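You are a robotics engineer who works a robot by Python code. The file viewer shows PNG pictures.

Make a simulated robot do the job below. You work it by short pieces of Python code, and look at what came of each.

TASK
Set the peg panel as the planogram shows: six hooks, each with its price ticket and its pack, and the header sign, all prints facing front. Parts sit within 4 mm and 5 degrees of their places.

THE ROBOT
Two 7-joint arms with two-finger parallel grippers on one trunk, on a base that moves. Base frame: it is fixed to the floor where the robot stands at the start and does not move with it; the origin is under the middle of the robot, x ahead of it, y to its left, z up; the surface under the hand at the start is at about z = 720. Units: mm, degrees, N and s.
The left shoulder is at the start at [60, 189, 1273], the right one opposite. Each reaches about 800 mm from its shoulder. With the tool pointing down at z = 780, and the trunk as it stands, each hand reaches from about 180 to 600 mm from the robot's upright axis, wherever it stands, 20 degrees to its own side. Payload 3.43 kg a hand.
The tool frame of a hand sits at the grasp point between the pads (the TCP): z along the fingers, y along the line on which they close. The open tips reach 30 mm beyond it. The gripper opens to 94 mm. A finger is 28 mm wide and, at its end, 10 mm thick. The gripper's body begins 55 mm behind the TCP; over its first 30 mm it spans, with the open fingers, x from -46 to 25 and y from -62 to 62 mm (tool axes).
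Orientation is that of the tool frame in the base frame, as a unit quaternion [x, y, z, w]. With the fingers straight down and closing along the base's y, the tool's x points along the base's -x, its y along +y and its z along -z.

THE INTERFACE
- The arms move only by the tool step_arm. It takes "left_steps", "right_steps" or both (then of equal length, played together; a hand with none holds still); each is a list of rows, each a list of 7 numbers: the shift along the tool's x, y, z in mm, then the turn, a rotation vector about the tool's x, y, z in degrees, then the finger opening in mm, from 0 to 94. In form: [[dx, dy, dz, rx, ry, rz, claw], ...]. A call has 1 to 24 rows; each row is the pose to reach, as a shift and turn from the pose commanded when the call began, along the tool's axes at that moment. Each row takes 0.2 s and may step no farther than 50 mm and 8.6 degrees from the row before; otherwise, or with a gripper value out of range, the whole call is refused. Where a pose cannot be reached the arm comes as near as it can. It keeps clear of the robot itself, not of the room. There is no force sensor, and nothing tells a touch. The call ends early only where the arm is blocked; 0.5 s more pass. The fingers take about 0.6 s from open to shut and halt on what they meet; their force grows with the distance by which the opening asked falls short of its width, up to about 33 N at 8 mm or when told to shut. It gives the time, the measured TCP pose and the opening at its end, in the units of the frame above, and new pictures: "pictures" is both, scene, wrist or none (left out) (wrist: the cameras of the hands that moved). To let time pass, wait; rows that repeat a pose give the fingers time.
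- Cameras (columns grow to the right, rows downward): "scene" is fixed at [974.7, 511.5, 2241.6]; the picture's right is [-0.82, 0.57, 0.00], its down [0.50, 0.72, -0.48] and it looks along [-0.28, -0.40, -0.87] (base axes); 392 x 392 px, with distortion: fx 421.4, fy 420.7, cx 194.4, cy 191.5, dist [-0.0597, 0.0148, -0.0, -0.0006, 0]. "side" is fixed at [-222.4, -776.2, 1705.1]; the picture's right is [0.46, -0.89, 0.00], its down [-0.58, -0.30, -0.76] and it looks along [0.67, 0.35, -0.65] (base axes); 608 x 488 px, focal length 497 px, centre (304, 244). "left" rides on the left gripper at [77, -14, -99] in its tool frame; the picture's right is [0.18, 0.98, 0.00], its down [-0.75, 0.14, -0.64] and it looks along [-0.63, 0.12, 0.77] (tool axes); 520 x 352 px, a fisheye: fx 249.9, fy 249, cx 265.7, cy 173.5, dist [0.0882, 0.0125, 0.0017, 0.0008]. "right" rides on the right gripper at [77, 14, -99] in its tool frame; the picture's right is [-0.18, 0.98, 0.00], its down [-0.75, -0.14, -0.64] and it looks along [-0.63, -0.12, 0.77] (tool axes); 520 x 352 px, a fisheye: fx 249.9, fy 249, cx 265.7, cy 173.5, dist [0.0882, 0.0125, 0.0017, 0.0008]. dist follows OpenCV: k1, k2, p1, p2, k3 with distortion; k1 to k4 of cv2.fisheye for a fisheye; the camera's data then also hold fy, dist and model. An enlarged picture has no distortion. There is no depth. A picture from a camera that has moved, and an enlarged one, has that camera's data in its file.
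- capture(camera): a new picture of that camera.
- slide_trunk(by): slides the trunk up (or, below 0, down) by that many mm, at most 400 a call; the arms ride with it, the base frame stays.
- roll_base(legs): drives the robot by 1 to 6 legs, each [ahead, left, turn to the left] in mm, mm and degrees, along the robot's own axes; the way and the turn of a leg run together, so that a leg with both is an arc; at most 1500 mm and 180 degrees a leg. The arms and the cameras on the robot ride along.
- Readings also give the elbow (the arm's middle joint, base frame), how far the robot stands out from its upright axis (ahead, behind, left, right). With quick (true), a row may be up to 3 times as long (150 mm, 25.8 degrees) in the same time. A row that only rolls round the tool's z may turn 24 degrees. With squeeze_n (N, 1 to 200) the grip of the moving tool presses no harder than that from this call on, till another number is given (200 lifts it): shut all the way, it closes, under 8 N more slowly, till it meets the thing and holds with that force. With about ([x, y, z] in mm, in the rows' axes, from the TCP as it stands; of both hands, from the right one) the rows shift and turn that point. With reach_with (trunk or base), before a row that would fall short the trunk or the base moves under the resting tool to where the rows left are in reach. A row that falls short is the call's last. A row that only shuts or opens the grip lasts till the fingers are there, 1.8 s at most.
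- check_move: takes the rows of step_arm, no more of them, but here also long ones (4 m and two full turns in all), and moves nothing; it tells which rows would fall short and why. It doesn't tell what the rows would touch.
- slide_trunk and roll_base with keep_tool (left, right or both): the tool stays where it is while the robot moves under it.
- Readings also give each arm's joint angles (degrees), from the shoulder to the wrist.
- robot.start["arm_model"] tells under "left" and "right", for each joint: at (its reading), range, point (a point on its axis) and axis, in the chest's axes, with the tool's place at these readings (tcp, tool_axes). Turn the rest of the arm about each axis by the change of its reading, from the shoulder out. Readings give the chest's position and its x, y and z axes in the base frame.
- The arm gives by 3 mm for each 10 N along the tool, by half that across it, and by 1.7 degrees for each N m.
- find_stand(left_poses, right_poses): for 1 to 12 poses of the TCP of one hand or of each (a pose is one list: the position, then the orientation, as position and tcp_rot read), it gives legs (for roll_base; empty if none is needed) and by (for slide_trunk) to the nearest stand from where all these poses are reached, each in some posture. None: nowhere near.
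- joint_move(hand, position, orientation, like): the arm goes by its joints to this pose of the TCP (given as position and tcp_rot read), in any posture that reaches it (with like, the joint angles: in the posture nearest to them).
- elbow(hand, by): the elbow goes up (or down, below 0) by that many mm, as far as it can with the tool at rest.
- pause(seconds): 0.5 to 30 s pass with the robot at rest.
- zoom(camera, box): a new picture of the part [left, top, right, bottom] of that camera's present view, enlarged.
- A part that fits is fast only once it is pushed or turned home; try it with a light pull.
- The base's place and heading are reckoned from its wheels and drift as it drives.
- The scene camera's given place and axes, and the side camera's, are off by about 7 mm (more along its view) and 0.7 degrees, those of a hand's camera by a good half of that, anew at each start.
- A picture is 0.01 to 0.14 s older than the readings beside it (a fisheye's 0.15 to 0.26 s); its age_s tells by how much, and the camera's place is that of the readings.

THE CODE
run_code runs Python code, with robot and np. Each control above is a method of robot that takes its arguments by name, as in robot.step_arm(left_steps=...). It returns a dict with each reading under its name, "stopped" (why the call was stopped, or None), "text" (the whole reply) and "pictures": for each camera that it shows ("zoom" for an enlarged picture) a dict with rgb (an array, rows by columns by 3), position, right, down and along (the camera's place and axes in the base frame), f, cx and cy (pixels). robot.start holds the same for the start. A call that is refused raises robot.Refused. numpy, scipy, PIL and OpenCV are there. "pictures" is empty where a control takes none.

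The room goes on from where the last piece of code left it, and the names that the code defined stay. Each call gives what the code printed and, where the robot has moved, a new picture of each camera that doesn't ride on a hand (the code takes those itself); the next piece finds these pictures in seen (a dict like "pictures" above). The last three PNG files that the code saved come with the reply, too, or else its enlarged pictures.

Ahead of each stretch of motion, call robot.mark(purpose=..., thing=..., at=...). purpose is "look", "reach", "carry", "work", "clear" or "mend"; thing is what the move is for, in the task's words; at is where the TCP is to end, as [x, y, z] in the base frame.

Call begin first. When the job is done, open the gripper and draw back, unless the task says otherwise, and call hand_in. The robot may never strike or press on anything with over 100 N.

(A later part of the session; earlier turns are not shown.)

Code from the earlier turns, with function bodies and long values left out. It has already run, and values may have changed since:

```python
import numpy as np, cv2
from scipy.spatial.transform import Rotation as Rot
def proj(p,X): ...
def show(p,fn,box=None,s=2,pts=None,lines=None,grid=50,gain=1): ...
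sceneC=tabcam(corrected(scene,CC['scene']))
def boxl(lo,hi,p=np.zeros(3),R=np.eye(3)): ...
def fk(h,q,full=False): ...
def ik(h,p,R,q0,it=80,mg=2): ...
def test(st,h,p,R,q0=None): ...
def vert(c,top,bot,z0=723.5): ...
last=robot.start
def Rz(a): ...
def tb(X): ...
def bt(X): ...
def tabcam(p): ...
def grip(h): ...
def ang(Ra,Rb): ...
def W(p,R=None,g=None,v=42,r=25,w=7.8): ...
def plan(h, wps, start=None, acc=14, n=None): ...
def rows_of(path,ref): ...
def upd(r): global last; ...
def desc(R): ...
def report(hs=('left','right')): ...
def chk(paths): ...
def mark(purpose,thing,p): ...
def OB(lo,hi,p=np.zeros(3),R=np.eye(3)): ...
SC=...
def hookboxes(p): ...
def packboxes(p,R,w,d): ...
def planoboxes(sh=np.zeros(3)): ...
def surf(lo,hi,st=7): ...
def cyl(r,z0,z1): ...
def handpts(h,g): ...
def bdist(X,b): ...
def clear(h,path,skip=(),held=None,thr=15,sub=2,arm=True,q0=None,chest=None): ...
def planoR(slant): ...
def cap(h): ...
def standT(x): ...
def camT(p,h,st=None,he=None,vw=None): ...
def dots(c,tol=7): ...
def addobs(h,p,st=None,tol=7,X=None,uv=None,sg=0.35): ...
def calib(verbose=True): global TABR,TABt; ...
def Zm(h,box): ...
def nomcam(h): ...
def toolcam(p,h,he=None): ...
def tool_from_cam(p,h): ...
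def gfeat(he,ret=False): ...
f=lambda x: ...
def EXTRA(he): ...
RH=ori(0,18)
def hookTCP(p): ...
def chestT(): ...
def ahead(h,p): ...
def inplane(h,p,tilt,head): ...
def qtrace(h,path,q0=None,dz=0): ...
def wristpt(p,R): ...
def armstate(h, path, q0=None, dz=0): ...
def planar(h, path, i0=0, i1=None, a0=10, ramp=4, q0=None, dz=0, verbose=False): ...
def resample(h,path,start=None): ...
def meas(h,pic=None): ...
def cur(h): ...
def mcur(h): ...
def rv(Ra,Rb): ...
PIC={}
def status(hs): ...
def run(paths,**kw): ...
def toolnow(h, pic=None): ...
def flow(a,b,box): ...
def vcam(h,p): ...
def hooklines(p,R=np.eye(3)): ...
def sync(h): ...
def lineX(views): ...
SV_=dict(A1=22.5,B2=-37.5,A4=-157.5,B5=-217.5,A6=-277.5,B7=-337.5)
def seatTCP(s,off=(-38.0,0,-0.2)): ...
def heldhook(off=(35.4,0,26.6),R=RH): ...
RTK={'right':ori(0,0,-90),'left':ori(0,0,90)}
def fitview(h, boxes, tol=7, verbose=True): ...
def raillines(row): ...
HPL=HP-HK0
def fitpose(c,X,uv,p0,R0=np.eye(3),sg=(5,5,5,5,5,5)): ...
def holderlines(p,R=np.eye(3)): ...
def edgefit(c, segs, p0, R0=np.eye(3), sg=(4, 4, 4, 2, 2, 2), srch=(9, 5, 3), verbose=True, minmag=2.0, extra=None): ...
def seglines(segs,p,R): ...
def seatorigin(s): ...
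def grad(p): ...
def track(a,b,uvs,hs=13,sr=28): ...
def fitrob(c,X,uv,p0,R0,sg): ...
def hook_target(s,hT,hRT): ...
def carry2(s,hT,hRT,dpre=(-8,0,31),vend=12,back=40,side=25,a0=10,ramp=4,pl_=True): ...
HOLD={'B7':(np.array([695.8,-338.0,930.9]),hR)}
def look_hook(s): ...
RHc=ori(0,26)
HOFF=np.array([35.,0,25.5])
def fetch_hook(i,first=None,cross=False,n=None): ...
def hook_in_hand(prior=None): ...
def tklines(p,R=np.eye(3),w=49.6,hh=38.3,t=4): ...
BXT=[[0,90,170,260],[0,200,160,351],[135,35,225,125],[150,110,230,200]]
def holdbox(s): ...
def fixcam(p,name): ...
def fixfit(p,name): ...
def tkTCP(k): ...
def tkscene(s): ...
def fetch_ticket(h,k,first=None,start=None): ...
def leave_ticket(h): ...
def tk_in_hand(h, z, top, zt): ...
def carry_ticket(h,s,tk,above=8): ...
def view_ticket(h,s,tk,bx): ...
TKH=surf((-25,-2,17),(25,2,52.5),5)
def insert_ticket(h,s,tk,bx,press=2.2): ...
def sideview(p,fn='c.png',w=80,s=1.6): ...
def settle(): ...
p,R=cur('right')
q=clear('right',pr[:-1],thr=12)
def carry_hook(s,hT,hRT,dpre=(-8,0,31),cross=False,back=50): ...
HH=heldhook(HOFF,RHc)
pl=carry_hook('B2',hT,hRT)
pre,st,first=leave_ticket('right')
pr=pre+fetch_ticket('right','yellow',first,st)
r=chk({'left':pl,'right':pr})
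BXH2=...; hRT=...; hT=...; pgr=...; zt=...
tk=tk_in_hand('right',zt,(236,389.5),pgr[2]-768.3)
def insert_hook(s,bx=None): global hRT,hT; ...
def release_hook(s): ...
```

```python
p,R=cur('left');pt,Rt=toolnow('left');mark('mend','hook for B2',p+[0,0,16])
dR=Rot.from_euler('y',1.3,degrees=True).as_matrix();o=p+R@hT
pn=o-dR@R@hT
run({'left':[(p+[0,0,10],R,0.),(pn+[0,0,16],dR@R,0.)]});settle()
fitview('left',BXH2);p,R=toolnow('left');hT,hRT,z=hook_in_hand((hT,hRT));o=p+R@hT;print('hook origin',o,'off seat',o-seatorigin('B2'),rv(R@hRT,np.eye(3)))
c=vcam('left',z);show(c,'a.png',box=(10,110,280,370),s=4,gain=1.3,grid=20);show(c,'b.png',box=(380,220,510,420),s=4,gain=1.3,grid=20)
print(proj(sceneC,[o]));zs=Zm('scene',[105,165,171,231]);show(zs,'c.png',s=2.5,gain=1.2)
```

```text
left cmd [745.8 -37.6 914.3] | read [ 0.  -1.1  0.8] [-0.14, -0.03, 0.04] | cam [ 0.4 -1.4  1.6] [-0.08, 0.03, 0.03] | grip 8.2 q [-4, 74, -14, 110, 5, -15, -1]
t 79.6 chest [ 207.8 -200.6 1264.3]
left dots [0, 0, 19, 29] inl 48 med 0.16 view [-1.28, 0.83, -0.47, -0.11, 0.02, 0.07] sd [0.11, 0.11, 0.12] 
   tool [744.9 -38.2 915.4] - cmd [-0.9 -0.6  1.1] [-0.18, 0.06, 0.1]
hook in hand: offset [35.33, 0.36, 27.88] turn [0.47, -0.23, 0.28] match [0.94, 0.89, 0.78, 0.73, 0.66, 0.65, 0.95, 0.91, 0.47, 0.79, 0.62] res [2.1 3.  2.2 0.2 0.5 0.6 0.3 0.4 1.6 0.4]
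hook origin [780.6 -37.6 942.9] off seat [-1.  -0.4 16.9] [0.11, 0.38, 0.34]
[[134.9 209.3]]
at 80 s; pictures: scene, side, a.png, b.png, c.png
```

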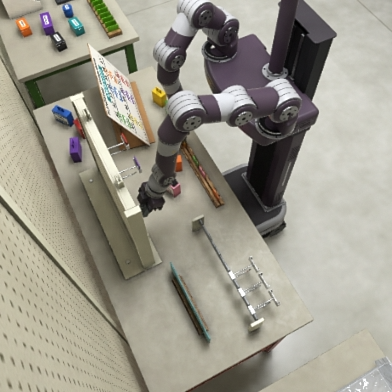

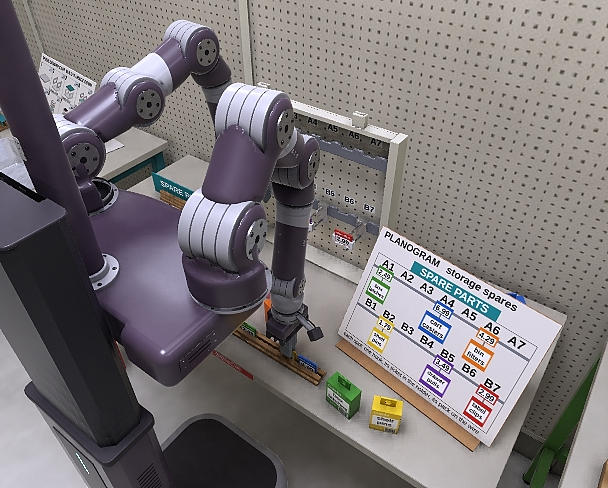

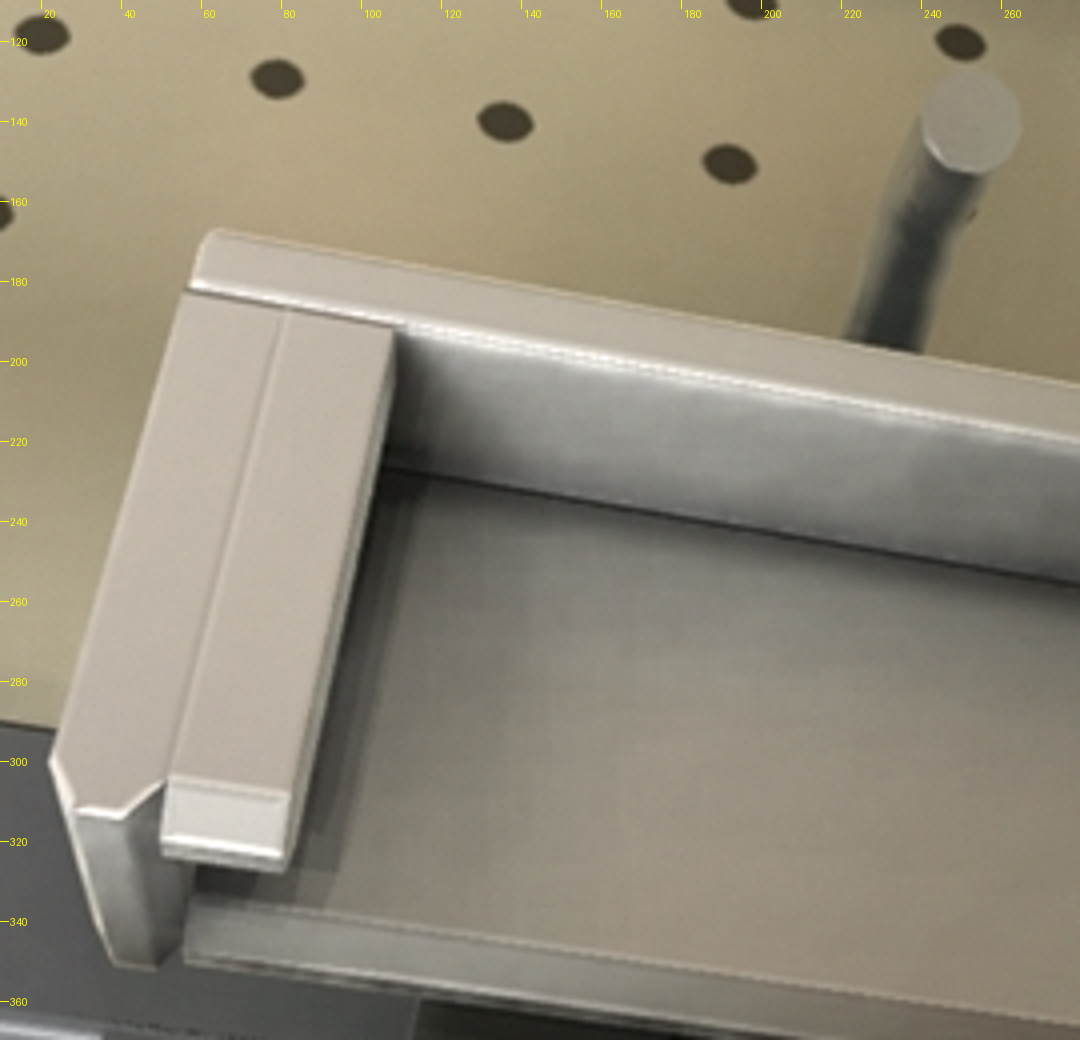

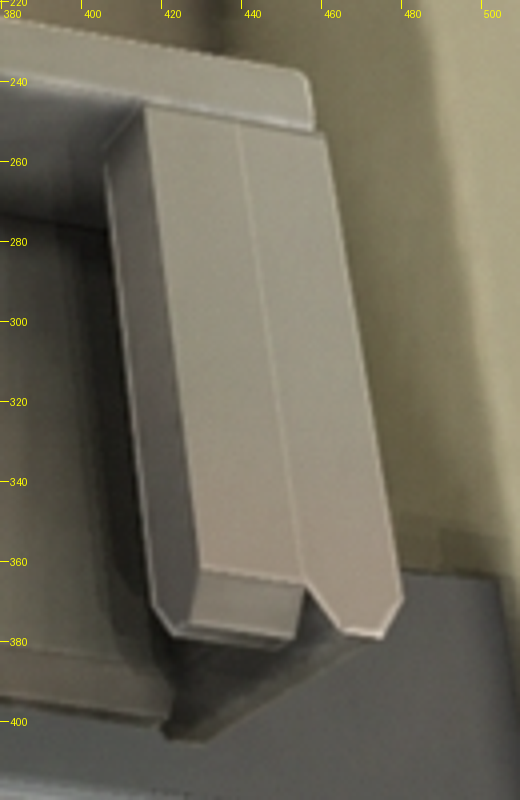

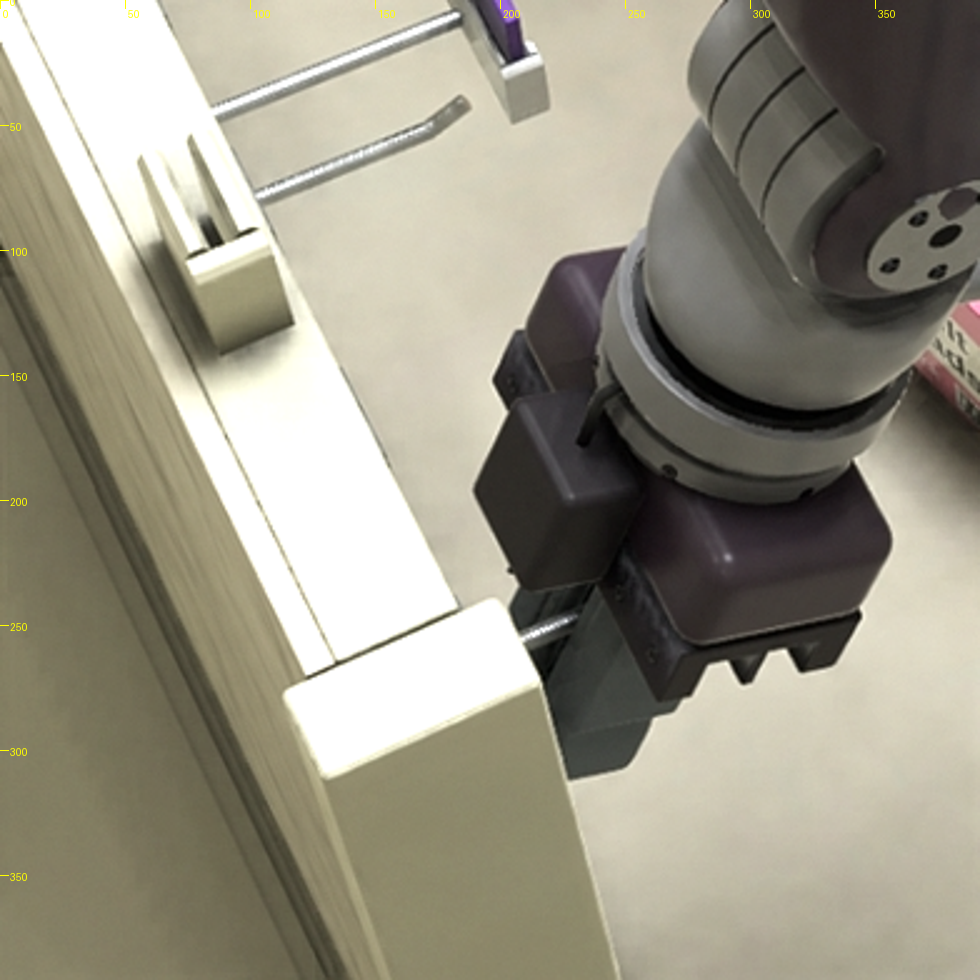

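```python
now=np.array([(108,191.3),(415.5,245.5),(56,182),(461,253),(22,300),(480,369.5),(51.5,304),(455.5,365.5),(49,352),(431,405.5),(252.5,140)])
hT,hRT,e=fitrob(toolcam(z,'left'),HPL,now,hT,hRT,np.array([5,1,5,3,3,1.]));p,R=toolnow('left');o=p+R@hT
print('hook origin',o,'off seat',o-seatorigin('B2'),rv(R@hRT,np.eye(3)),np.round(e,1))
ZREF26=(z,now.copy())
pc_,Rc_=cur('left');pit=rv(R@hRT,np.eye(3))[1]
dR=Rot.from_euler('y',1.3-pit,degrees=True).as_matrix();oc=pc_+Rc_@hT;pn=oc-dR@Rc_@hT;Rn=dR@Rc_
du=782.4-(o[0]+0.6);print(du)
run({'left':[(pn+[du*.4,0,4],Rn,0.),(pn+[du,.2,4],Rn,0.),(pn+[du,.2,1],Rn,0.),(pn+[du,.2,-3],Rn,0.),(pn+[du,.2,-5],Rn,0.)]});settle()
fitview('left',BXH2);p,R=toolnow('left');hT2,hRT2,z=hook_in_hand((hT,hRT));o=p+R@hT2;print('hook origin',o,'off seat',o-seatorigin('B2'),rv(R@hRT2,np.eye(3)),track(ZREF26[0],z,now)[0]-now)
```

```text
hook origin [780.4 -38.2 943.5] off seat [-1.2 -1.  17.5] [-0.07, 0.01, -0.09] [2.  2.4 0.9 2.1 1.9 0.2 0.3 0.9 0.5 0.5 0.4]
1.3874009039831208
left cmd [746.6 -37.4 910.1] | read [-0.  -2.1  0.4] [0.02, -0.02, -0.02] | cam [ 0.  -2.6  1. ] [-0.07, 0.01, -0.02] | grip 8.2 q [-4, 74, -14, 109, 6, -13, -2]
t 81.3 chest [ 207.1 -199.7 1264.7]
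left dots [0, 0, 18, 32] inl 50 med 0.17 view [-1.22, 1.17, 0.67, -0.08, -0.03, 0.09] sd [0.1, 0.11, 0.11] 
   tool [745.4 -38.7 911.8] - cmd [-1.2 -1.4  1.7] [-0.16, -0.02, 0.06]
hook in hand: offset [35.36, 0.32, 27.85] turn [0.42, -0.21, 0.26] match [0.94, 0.91, 0.78, 0.73, 0.66, 0.72, 0.95, 0.91, 0.49, 0.78, 0.82] res [2.3 2.9 2.3 0.2 0.9 0.4 0.2 0.4 1.8 0.4]
hook origin [781.6 -38.2 938.5] off seat [ 0.  -1.  12.5] [0.08, 1.62, 0.28] [[-0.3  0.1]
 [-0.1  0.1]
 [-0.1  0.1]
 [-0.   0. ]
 [ 3.  13.1]
 [-0.   0.2]
 [-0.   0.1]
 [-0.1  0.1]
 [-0.1  0.1]
 [ 0.  -0.1]
 [-0.1  0.2]]
at 82 s; pictures: scene, side, 403_zoom.png, 404_zoom.png, 406_zoom.png
```

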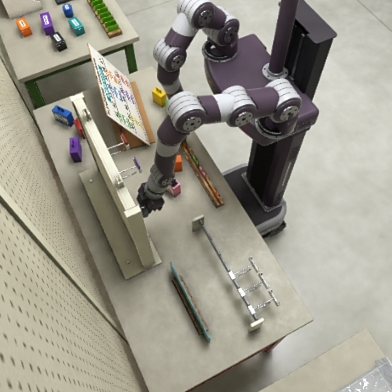

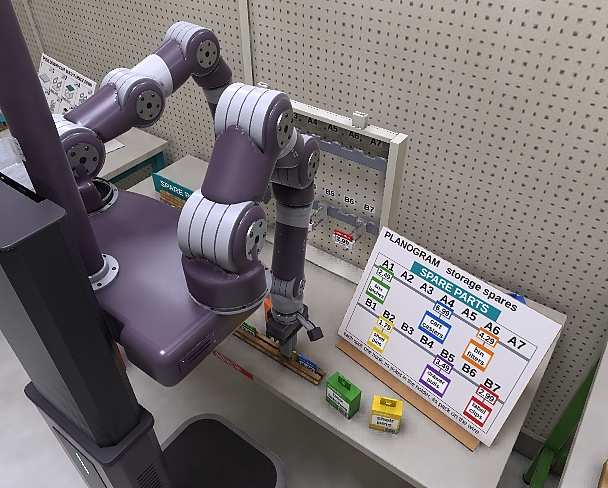

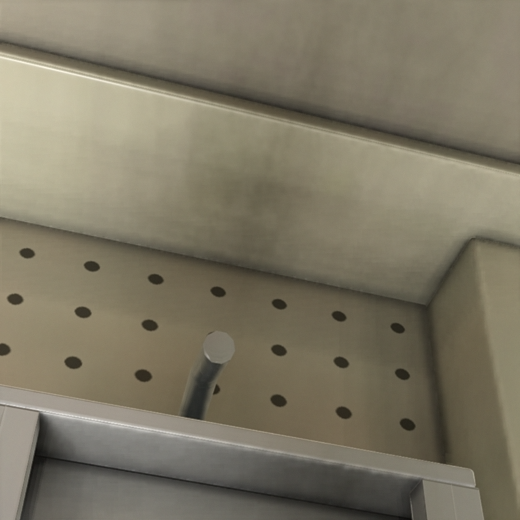

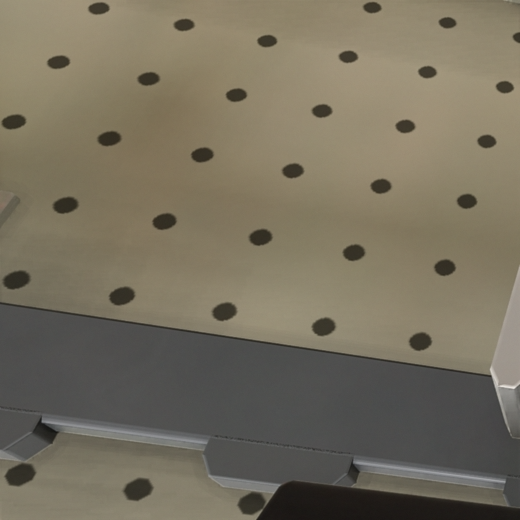

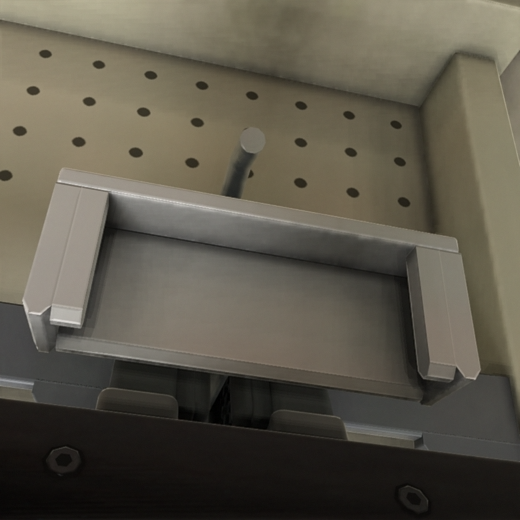

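```python
p0=toolnow('left')[0];p,R=cur('left')
run({'left':[(p+[0,.4,-2],R,0.),(p+[0,.7,-4],R,0.)]});settle()
fitview('left',BXH2);p1_,R1_=toolnow('left');print(p1_-p0)
if p1_[2]-p0[2]<-3:
    p,R=cur('left');o=p1_+R1_@hT2;dz=seatorigin('B2')[2]-o[2]-2;mark('work','hook for B2 (press home)',p+[0,0,dz])
    run({'left':plan('left',[W(p+[-.5,.3,dz],R,v=4)],acc=4)});settle()
    fitview('left',BXH2);p,R=toolnow('left');hT,hRT,z=hook_in_hand((hT2,hRT2));o=p+R@hT;print('hook origin',o,'off seat',o-seatorigin('B2'),rv(R@hRT,np.eye(3)))
    show(vcam('left',z),'b.png',s=1.2,gain=1.3,lines=raillines('B'))
```

```text
left cmd [746.6 -36.7 906.1] | read [ 0.1 -1.9  0.9] [0.02, -0.02, -0.02] | cam [ 0.  -2.9  3.3] [-0.05, -0.07, 0.02] | grip 8.2 q [-4, 75, -14, 108, 6, -13, -2]
t 82.3 chest [ 206.8 -199.7 1264.7]
left dots [0, 0, 18, 29] inl 47 med 0.17 view [-1.13, 1.35, -0.73, -0.12, 0.02, 0.03] sd [0.11, 0.11, 0.12] 
   tool [745.5 -38.3 908.5] - cmd [-1.1 -1.6  2.4] [-0.16, -0.03, 0.05]
[ 0.1  0.4 -3.3]
left cmd [746.1 -36.4 894.9] | read [ 0.9 -1.1  1.8] [0.07, -0.35, -0.13] | cam [ 0.1 -2.   3.2] [0.16, -0.44, -0.18] | grip 8.2 q [-4, 76, -14, 107, 5, -14, -2]
t 84.0 chest [ 206.7 -200.2 1264.8]
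left dots [0, 0, 17, 30] inl 46 med 0.17 view [-0.53, 0.65, -0.09, -0.13, 0.07, 0.06] sd [0.11, 0.11, 0.12] 
   tool [745.6 -37.7 897.7] - cmd [-0.5 -1.3  2.9] [0.04, -0.43, -0.14]
hook in hand: offset [35.35, 0.26, 27.82] turn [1.15, -0.25, 0.24] match [0.93, 0.88, 0.84, 0.71, 0.86, 0.68, 0.95, 0.92, 0.38, 0.76, 0.88] res [2.1 3.  2.3 0.5 0.7 0.5 0.2 0.6 1.4 0.2]
hook origin [781.6 -37.5 924.7] off seat [ 0.  -0.3 -1.3] [1.01, 1.17, 0.06]
at 84 s; pictures: scene, side, b.png
```

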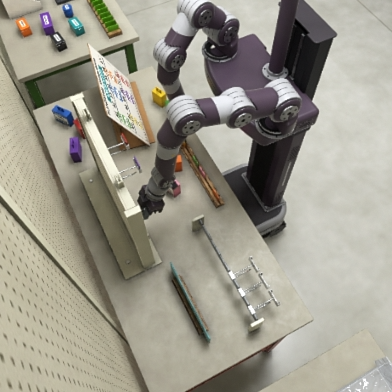

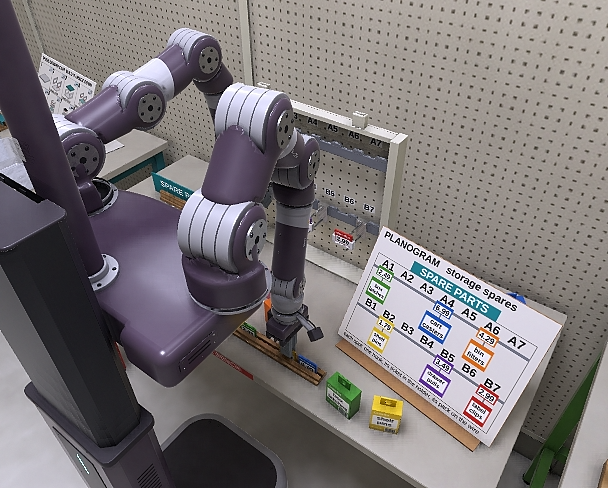

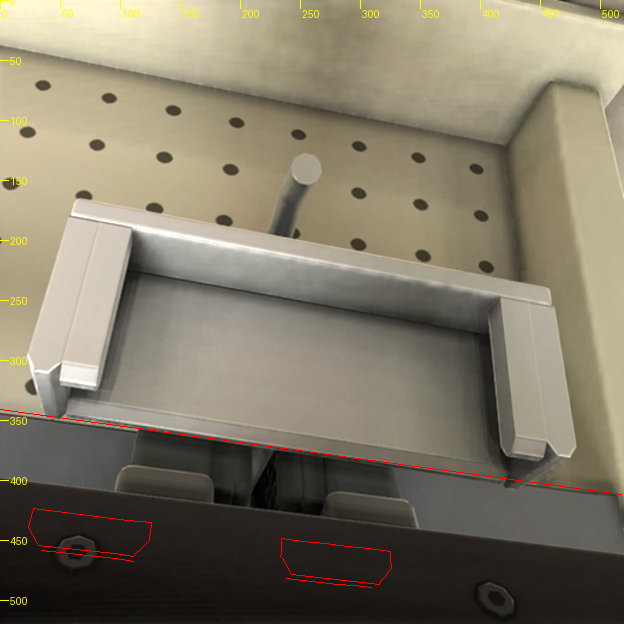

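```python
def release_hook(s):
    p,R=cur('left');p1_=p+[0,0,2.4];up=p1_-R[:,2]*60+[-4,0,27]
    mark('clear','hook at '+s,up)
    run({'left':[(p1_,R,30.)]*2+plan('left',[W(p1_-R[:,2]*50,R,34,v=28,r=10),W(up,R,34,v=28)],start=(p1_,R,30.))})
    fitview('left',[[180,130,330,210],[340,110,500,220],[210,20,380,110],[400,225,519,351],[60,70,190,195]])
    return look_hook(s)
release_hook('B2')
```

```text
left cmd [717.6 -36.2 979. ] | read [ 2.2 -2.4  0.9] [-0.06, -0.14, -0.16] | cam [ 2.6 -2.9  1.1] [-0.08, -0.11, -0.19] | grip 34.0 q [-4, 60, -13, 121, 6, -13, -2]
t 86.2 chest [ 210.2 -200.3 1263.5]
left dots [8, 2, 23, 0, 30] inl 60 med 0.15 view [-1.71, 1.29, 0.03, -0.04, -0.13, 0.1] sd [0.08, 0.09, 0.08] 
   tool [718.5 -37.6 980.4] - cmd [ 1.  -1.4  1.4] [-0.12, -0.24, -0.1]
B2 origin off seat [-0.3 -0.3 -0. ] [0.9, -0.02, 0.41] holder top [695.6 -38.2 931.3] res [0.8 0.1 1.8 0.5 0.9 0.4 1.5 0.3 0.3]
at 86 s; pictures: scene, side, a.png
```

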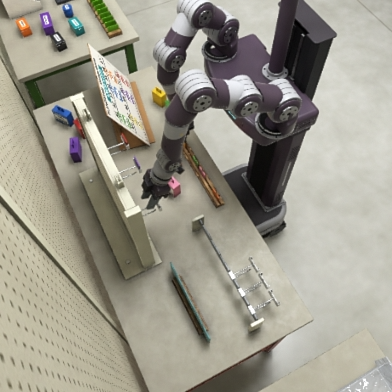

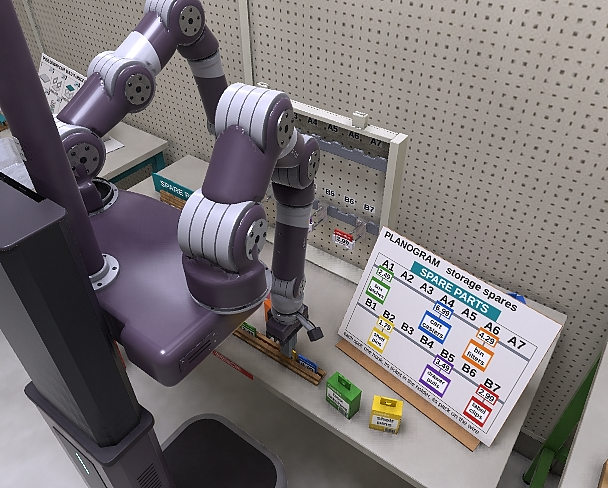

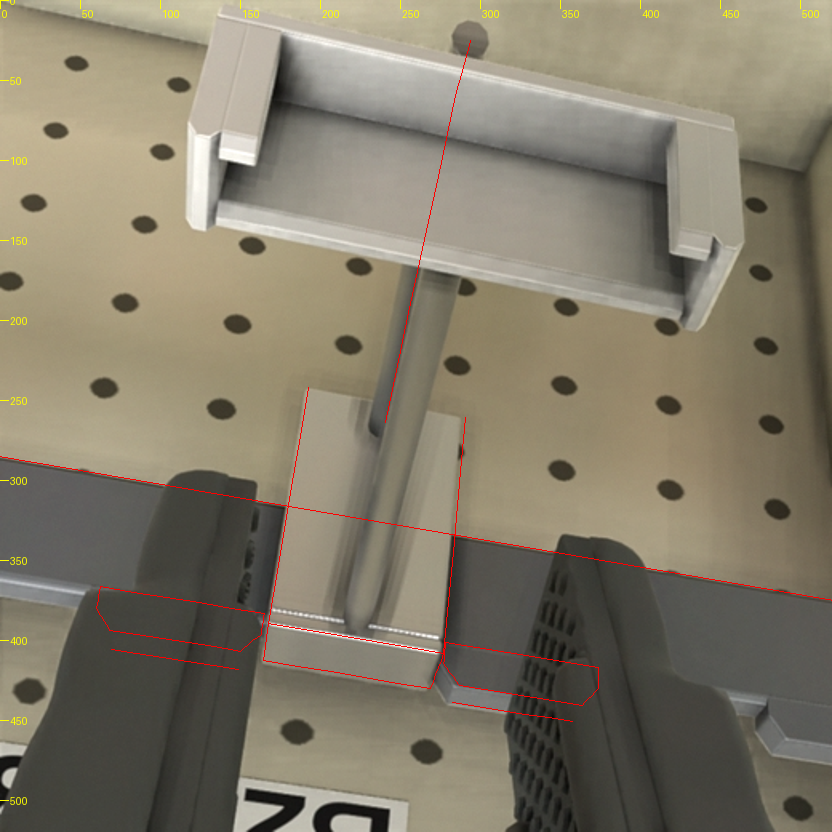

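```python
RHc=RH;HOFF=np.array([36.5,0,26.5]);HH=heldhook(HOFF,RHc)
HOLD['B2']=(HOLD['B2'][0]+[-.3,.3,-.2],HOLD['B2'][1])
sync('left');fitview('right',[[0,180,100,280],[0,260,90,351]]);sync('right')
pl=fetch_hook(3,[W(cur('left')[0]+[-60,45,0],RHc,r=30)]);qtrace('left',pl[::3]);clear('left',pl[:-1],thr=12)
del SC['tk_yellow']
pr=carry_ticket('right','B2',tk);pr=[(*cur('right'),0.)]*2+pr;clear('right',pr,held=TKH,thr=12);r=chk({'left':pl,'right':pr})
if 'every row' in r['text']:
    mark('carry','price ticket for B2 (shelf pins)',HOLD['B2'][0]+[0,0,31]);run({'left':pl,'right':pr});settle()
    hT,hRT,z=hook_in_hand();show(toolcam(z,'left'),'b.png',s=1.3,gain=1.3,pts=HPL@hRT.T+hT)
    ct=view_ticket('right','B2',tk,BXT)
```

```text
sync left [ 1.  -1.4  1.4] [-0.12, -0.24, -0.1]
right dots [14, 46] inl 60 med 0.13 view [0.11, 0.78, 0.84, -0.18, -0.21, 0.01] sd [0.34, 0.28, 0.28] 
   tool [ 449.6 -352.5  782.9] - cmd [ 1.2 -2.8 -1.7] [0.32, 0.31, 0.23]
sync right [ 1.2 -2.8 -1.7] [0.32, 0.31, 0.23]
   0 [712. -32. 980.] [ -3.  59. -13. 123.   4. -13.  -1.] 0.0
   1 [643.  34. 969.] [  9.  57. -10. 132.  -9. -17.   1.] 0.0
   2 [585. 136. 928.] [ 30.  63.  -7. 131. -22. -25.  -9.] 0.0
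   3 [527. 237. 887.] [ 52.  71.  -8. 122. -41. -22. -12.] 0.0
   4 [506. 286. 846.] [ 60.  80. -10. 111. -56. -19.  -4.] 0.0
   5 [524. 287. 791.] [ 57.  90. -10. 100. -57. -18.  -1.] 0.0
   6 [526. 287. 784.] [ 57.  92. -10.  99. -57. -18.   0.] 0.0
left clear: {('fing', 'hook3'): (6.0, 16)} | ik err 0.0 q [57.0, 92.0, -10.0, 99.0, -57.0, -18.0, 0.0]
right clear: {('fing', 'strip'): (9.8, 0), ('held', 'table'): (6.8, 1), ('held', 'strip'): (-8.9, 1.5), ('held', 'tk_blue'): (7.2, 2.5), ('held', 'hkB2'): (4.5, 19)} | ik err 0.4 q [-39.0, 80.0, -16.0, 63.0, -0.0, 53.0, -51.0]
check: 20 rows; every row is in reach
["left joints allow a turn about the tool's z of: [170.0, -170.0]", "right joints allow a turn about the tool's z of: [220.0, -120.0]"]
left cmd [526.1 286.8 783.5] | read [ 0.  -1.6  1.4] [-0.01, 0.26, -0.16] | cam [ 0.4 -0.8  2.1] [0.14, 0.15, -0.31] | grip 8.1 q [57, 85, 3, 92, -58, -18, 1]
right cmd [695.3 -41.5 989. ] | read [-0.9  1.4  1.4] [0.06, -0.09, 0.01] | cam [-1.3  2.6  0.1] [0.09, -0.03, 0.02] | grip 2.7 q [-39, 71, 1, 54, 0, 53, -51]
t 91.6 chest [ 209.3 -197.5 1264.8]
hook in hand: offset [36.22, 0.05, 26.66] turn [0.12, 0.77, -0.03] match [0.97, 0.92, 0.91, 0.95, 0.88, 0.81, 0.99, 0.95, 0.61, 0.87, 0.99] res [0.1 0.3 0.2 0.5 0.4 0.2 0.2 0.5 1.2 0.6 0.3]
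right dots [33, 17, 18, 10] inl 74 med 0.28 view [-1.84, 0.54, 2.37, -0.2, -0.23, -0.14] sd [0.08, 0.06, 0.03] 
   tool [692.7 -38.7 990.9] - cmd [-2.5  2.8  1.9] [-0.12, -0.24, -0.11]
ticket bottom vs holder top [-2.3  2.7  9.9]
at 92 s; pictures: scene, side, b.png, a.png
```

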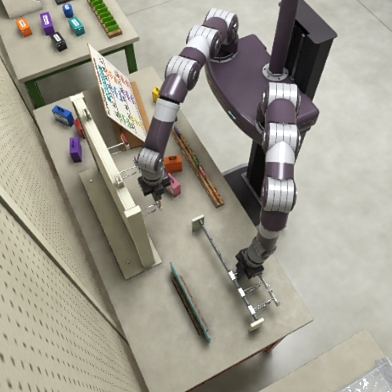

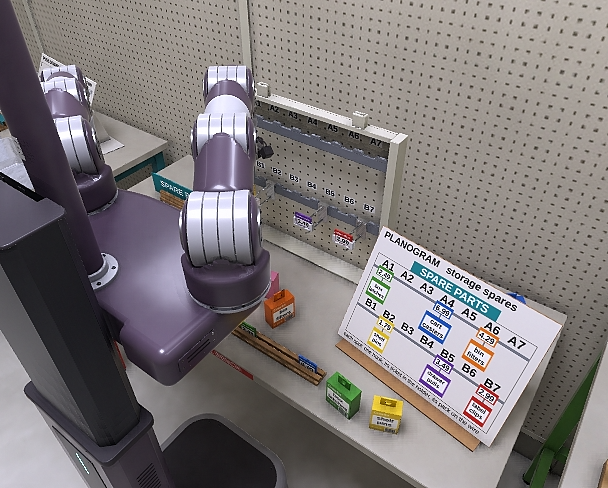

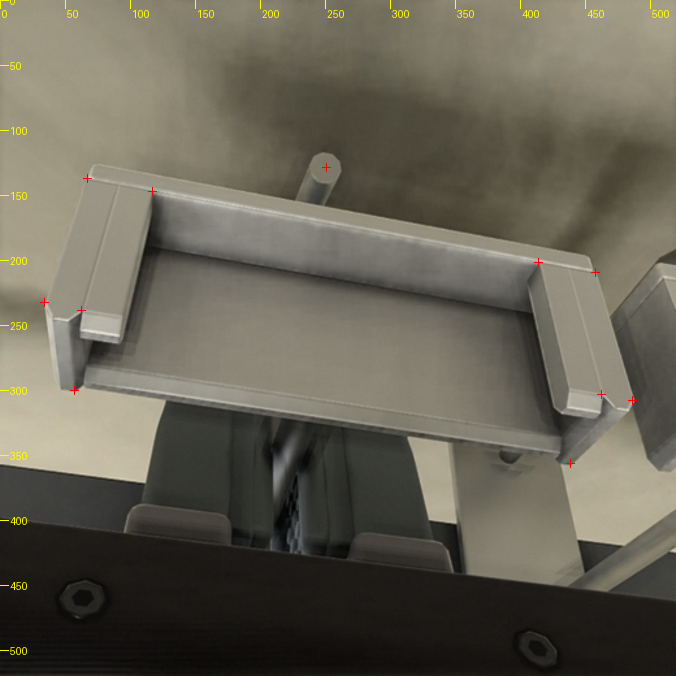

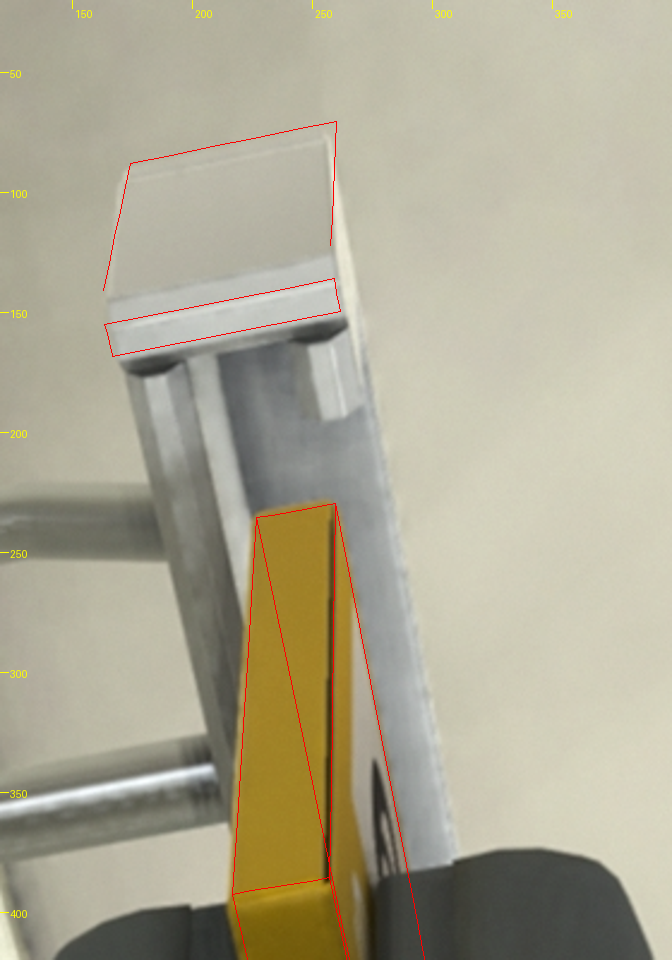

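```python
def insert_ticket(h,s,tk,bx,end=-19.9):
    R=RTK[h];c=HOLD[s][0];at=lambda d:c+[0,0,d]-R@tk
    def err(d):
        settle();fitview(h,bx,verbose=False);p,R2=toolnow(h);e=p+R2@tk-c-[0,0,d];print('ticket off its line at depth',d,':',e);return e
    p,R2=toolnow(h);e=p+R2@tk-c;sync(h)
    if np.abs(e[:2]).max()>1.2:
        run({h:[(at((e[2]+2)/2),R,0.),(at(2),R,0.)]});e=err(2);sync(h)
        if np.abs(e[:2]).max()>2: print('still off');return False
        rows=[(at(d),R,0.) for d in (1.5,-1.5,-5)]
    else: rows=[(at(d),R,0.) for d in (5,2,-1.5,-5)]
    run({h:rows});e=err(-5)
    if e[2]>2: print('does not follow');return False
    sync(h);run({h:plan(h,[W(at(end),R,v=6)],acc=5)});fitview(h,bx,verbose=False);p,R2=toolnow(h);print('ticket bottom vs holder top',p+R2@tk-c);tkscene(s);return True
print(insert_ticket('right','B2',tk,BXT,end=-19.3))
z=Zm('right',[220,58,308,146]);show(z,'a.png',s=1.4)
```

```text
sync right [-2.5  2.8  1.9] [-0.12, -0.24, -0.11]
right cmd [695.3 -41.5 983. ] | read [ 2.2 -0.5 -1. ] [0.06, -0.09, 0.01] | cam [ 2.2 -0.3 -1.6] [0.16, -0.09, 0.01] | grip 2.7 q [-39, 72, 1, 53, 0, 53, -51]
t 93.0 chest [ 209.3 -197.3 1264.7]
ticket off its line at depth 2 : [ 0.7 -0.2 -0.2]
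sync right [ 0.5 -0.1 -0.2] [-0.12, -0.24, -0.11]
right cmd [695.3 -41.5 976. ] | read [ 2.3 -1.2 -0.8] [0.35, 0.42, 0.01] | cam [ 1.5 -1.4 -1. ] [0.3, 0.54, 0.03] | grip 2.7 q [-39, 74, 1, 52, 0, 53, -52]
t 94.5 chest [ 209.4 -197.3 1264.7]
ticket off its line at depth -5 : [-0.   0.1 -0.5]
sync right [ 0.2  0.  -0.5] [0.06, 0.27, -0.12]
right cmd [695.3 -41.5 961.7] | read [ 0.3 -2.3  1.1] [0.3, 0.01, 0.33] | cam [ 0.5 -0.3 -0.2] [0.5, 0.06, 0.48] | grip 2.7 q [-39, 75, 2, 52, 0, 52, -52]
t 96.6 chest [ 209.7 -197.4 1264.7]
ticket bottom vs holder top [  0.    0.1 -17.9]
True
at 97 s; pictures: scene, side, a.png
```

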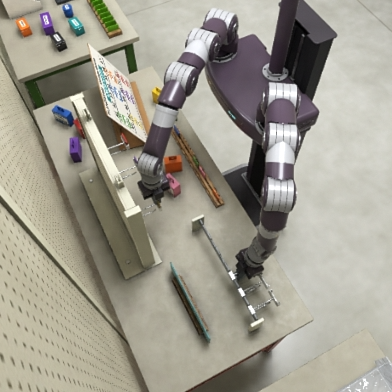

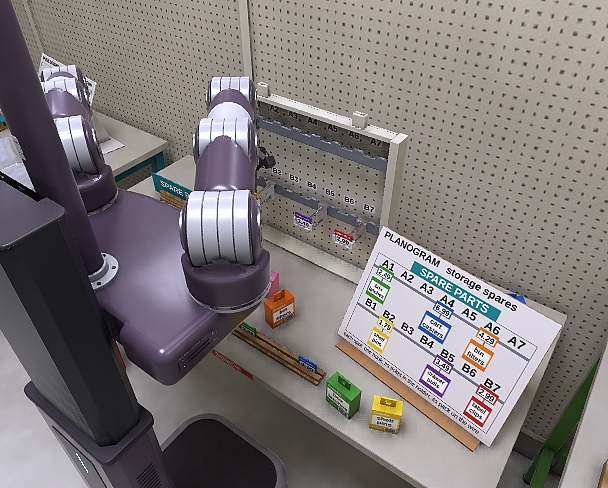

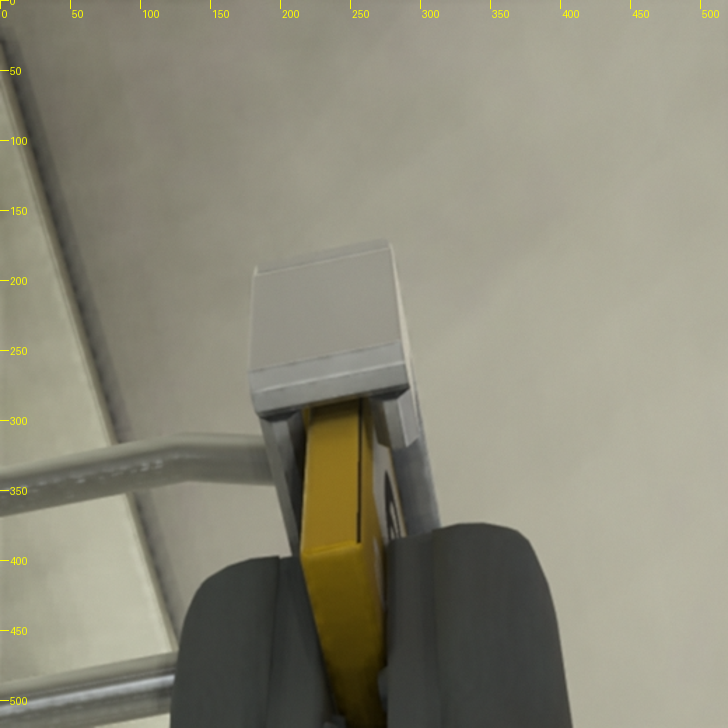

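```python
HPITCH=Rot.from_euler('y',1.2,degrees=True).as_matrix()
del SC['hook3']
pl=carry_hook('A6',hT,hRT,cross=True);qtrace('left',pl[::2]);clear('left',pl,held=HH,thr=12)
pre,st,first=leave_ticket('right');pr=pre+fetch_ticket('right','blue',first,st);clear('right',pr[:-1],thr=12)
N=max(len(pl),len(pr));print(len(pl),len(pr))
def armpts(h,path):
    cp,cR=chestT();q=np.array(last[h+'_joint angles']);out=[]
    for p,R,g in path:
        q,e=ik(h,cR.T@(p-cp),cR.T@R,q,it=25);pts=fk(h,q,True)[2]@cR.T+cp
        out.append(np.vstack([np.linspace(pts[a],pts[b],6) for a,b in((2,3),(3,4),(4,5))]+[np.linspace(pts[5],p,6),[p+R@[90,0,-105]]]))
    return out
def armarm(pl,pr):
    N=max(len(pl),len(pr));A=armpts('left',pl+[pl[-1]]*(N-len(pl)));B=armpts('right',pr+[pr[-1]]*(N-len(pr)))
    d=[np.linalg.norm(a[:,None]-b[None],axis=2).min() for a,b in zip(A,B)];print('arm to arm (axes)',np.round(d).astype(int).tolist());return min(d)
armarm(pl,pr);r=chk({'left':pl,'right':pr})
```

```text
a [-10. -10. -10. -10. -10.  -9. -10. -15. -18. -21. -22. -22. -20. -17. -13.  -8.  -2.   5.  11.  18.  23.  26.  29.  32.  35.  36.] b [-15. -15. -15. -15. -15. -15. -15. -14. -12. -11.  -9.  -7.  -4.  -2.   0.   2.   4.   5.   7.   8.   9.   9.   9.   9.  10.  10.]
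   0 [526. 287. 790.] [ 57.  84.   3.  93. -57. -18.   0.] 0.0
   1 [526. 287. 808.] [ 57.  80.   3.  96. -57. -18.   0.] 0.0
   2 [525. 287. 842.] [ 57.  74.   3. 102. -58. -18.   2.] 0.0
   3 [529. 269. 891.] [ 55.  65.   4. 111. -55. -18.   1.] 0.0
   4 [551. 200. 924.] [ 44.  55.  10. 119. -36. -21.  -8.] 0.0
   5 [574. 130. 957.] [ 30.  47.  13. 126. -24. -23.  -7.] 0.0
   6 [597.  59. 990.] [ 14.  40.  12. 130. -11. -20.  -3.] 0.0
   7 [ 620.  -11. 1024.] [ -0.  35.   9. 130.  -0. -12.   0.] 0.0
   8 [ 643.  -81. 1057.] [-11.  33.   4. 127.   1.  -1.   9.] 0.0
   9 [ 666. -152. 1090.] [-20.  37.  -6. 122.  -6.  11.  25.] 0.0
   10 [ 688. -211. 1116.] [-29.  41. -10. 111. -18.  24.  45.] 0.0
   11 [ 708. -243. 1121.] [-32.  46. -12. 102. -19.  30.  47.] 0.0
   12 [ 732. -272. 1121.] [-33.  52. -14.  92. -16.  36.  45.] 0.0
left clear: {('held', 'rack'): (-2.6, 0), ('held', 'rails'): (5.7, 25)} | ik err 0.0 q [-33.0, 51.0, -10.0, 88.0, -16.0, 37.0, 45.0]
right clear: {('fing', 'hkB2'): (3.7, 0), ('fing', 'tkB2'): (7.0, 0), ('fing', 'tk_blue'): (6.4, 20), ('fing', 'strip'): (11.6, 20)} | ik err 0.0 q [7.0, 38.0, 92.0, 61.0, -0.0, -10.0, -97.0]
26 22
arm to arm (axes) [341, 341, 342, 345, 352, 360, 365, 364, 364, 365, 369, 375, 381, 386, 387, 372, 342, 311, 278, 242, 214, 198, 187, 177, 169, 167]
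check: 26 rows; every row is in reach
at 97 s; pictures: scene, side
```

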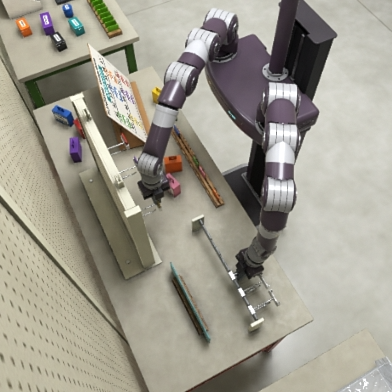

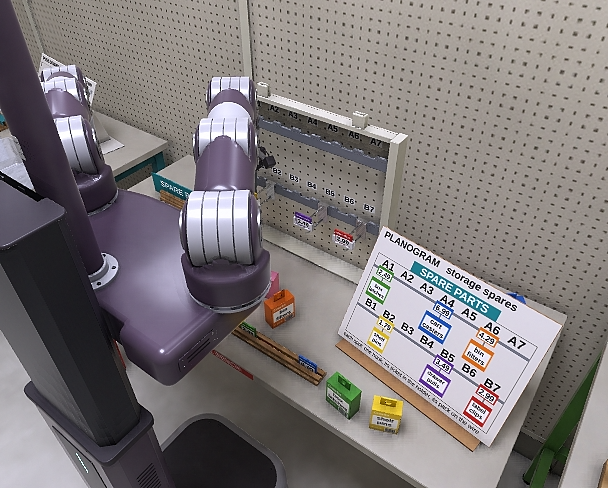

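```python
def carry_hook(s,hT,hRT,dpre=(-8,0,31),cross=False,back=50):
    p,R=cur('left');tp,tR=hook_target(s,hT,hRT);pre=tp+dpre
    mid=pre+[-back,np.clip(0.25*(p[1]-pre[1]),-60,60),0]
    path=plan('left',[W(p+[0,0,26],R,v=11,r=4),W(p+[-3,0,100],R,v=36,r=30),W(mid,tR,r=35,v=48),W(pre,tR,v=28)],acc=16)
    if cross:
        i0=next(i for i,x in enumerate(path) if x[0][2]>p[2]+70);path=resample('left',planar('left',path,i0=i0))
    return path
pl=carry_hook('A6',hT,hRT,cross=True);print(len(pl));clear('left',pl,held=HH,thr=12);armarm(pl,pr);r=chk({'left':pl,'right':pr})
if 'every row' in r['text']:
    mark('carry','hook for A6',hook_target('A6',hT,hRT)[0]);run({'left':pl,'right':pr});settle()
    BXA=[[370,60,500,200],[300,10,420,120],[190,10,320,100],[60,70,190,195]]
    fitview('left',BXA);hT,hRT,z=hook_in_hand((hT,hRT))
    zf=Zm('left',[315,150,455,245]);show(vcam('left',zf),'a.png',lines=raillines('A'),gain=1.5,s=2)
    fitview('right',[[0,180,100,280],[0,260,90,351]]);pgr=toolnow('right')[0]
    zt=Zm('right',[220,58,308,146]);show(toolcam(zt,'right'),'b.png',lines=boxl((-24.75,-1.8,pgr[2]-768.3),(24.75,1.8,pgr[2]-733.3)),gain=1.3,s=1.6)
    show(PIC['left'],'c.png',s=1.6)
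```

```text
22
left clear: {('held', 'rack'): (-2.6, 0), ('held', 'rails'): (5.7, 21)} | ik err 0.0 q [-33.0, 51.0, -10.0, 88.0, -16.0, 37.0, 45.0]
arm to arm (axes) [341, 341, 341, 344, 350, 351, 346, 342, 339, 338, 336, 330, 328, 333, 321, 292, 255, 220, 197, 180, 170, 167]
check: 22 rows; every row is in reach
["left joints allow a turn about the tool's z of: [210.0, -120.0]", "right joints allow a turn about the tool's z of: [270.0, -70.0]"]
left cmd [ 737.2 -277.3 1120.6] | read [ 0.6 -1.7 -2.5] [0.2, 0.2, -0.17] | cam [ 0.5 -0.6 -2. ] [0.32, 0.16, -0.15] | grip 8.1 q [-33, 49, -4, 85, -16, 37, 45]
right cmd [ 448.4 -409.7  784.6] | read [-0.2 -3.2 -0.6] [0.36, 0.26, 0.17] | cam [-0.7 -2.4 -1.8] [0.22, 0.3, 0.22] | grip 2.7 q [7, 64, 48, 95, 0, -27, -97]
t 102.4 chest [ 209.1 -201.4 1268.2]
left dots [77, 59, 40, 10] inl 181 med 0.18 view [-1.12, 0.44, 0.8, -0.09, 0.06, 0.09] sd [0.05, 0.06, 0.04] 
   tool [ 736.6 -277.1 1118.9] - cmd [-0.6  0.2 -1.7] [0.16, 0.27, -0.14]
hook in hand: offset [36.3, 0.28, 26.13] turn [0.01, 1.09, 0.21] match [0.86, 0.84, 0.46, 0.7, 0.78, 0.71, 0.97, 0.94, 0.59, 0.78, 0.83] res [0.2 0.3 0.1 1.6 0.3 0.4 0.4 0.2 1.3 0.2]
right dots [14, 47] inl 60 med 0.13 view [0.96, 0.16, 0.93, -0.2, -0.23, 0.01] sd [0.32, 0.24, 0.26] 
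   tool [ 449.  -412.2  783.6] - cmd [ 0.6 -2.5 -1. ] [0.02, 0.09, 0.23]
at 103 s; pictures: scene, side, a.png, b.png, c.png
```

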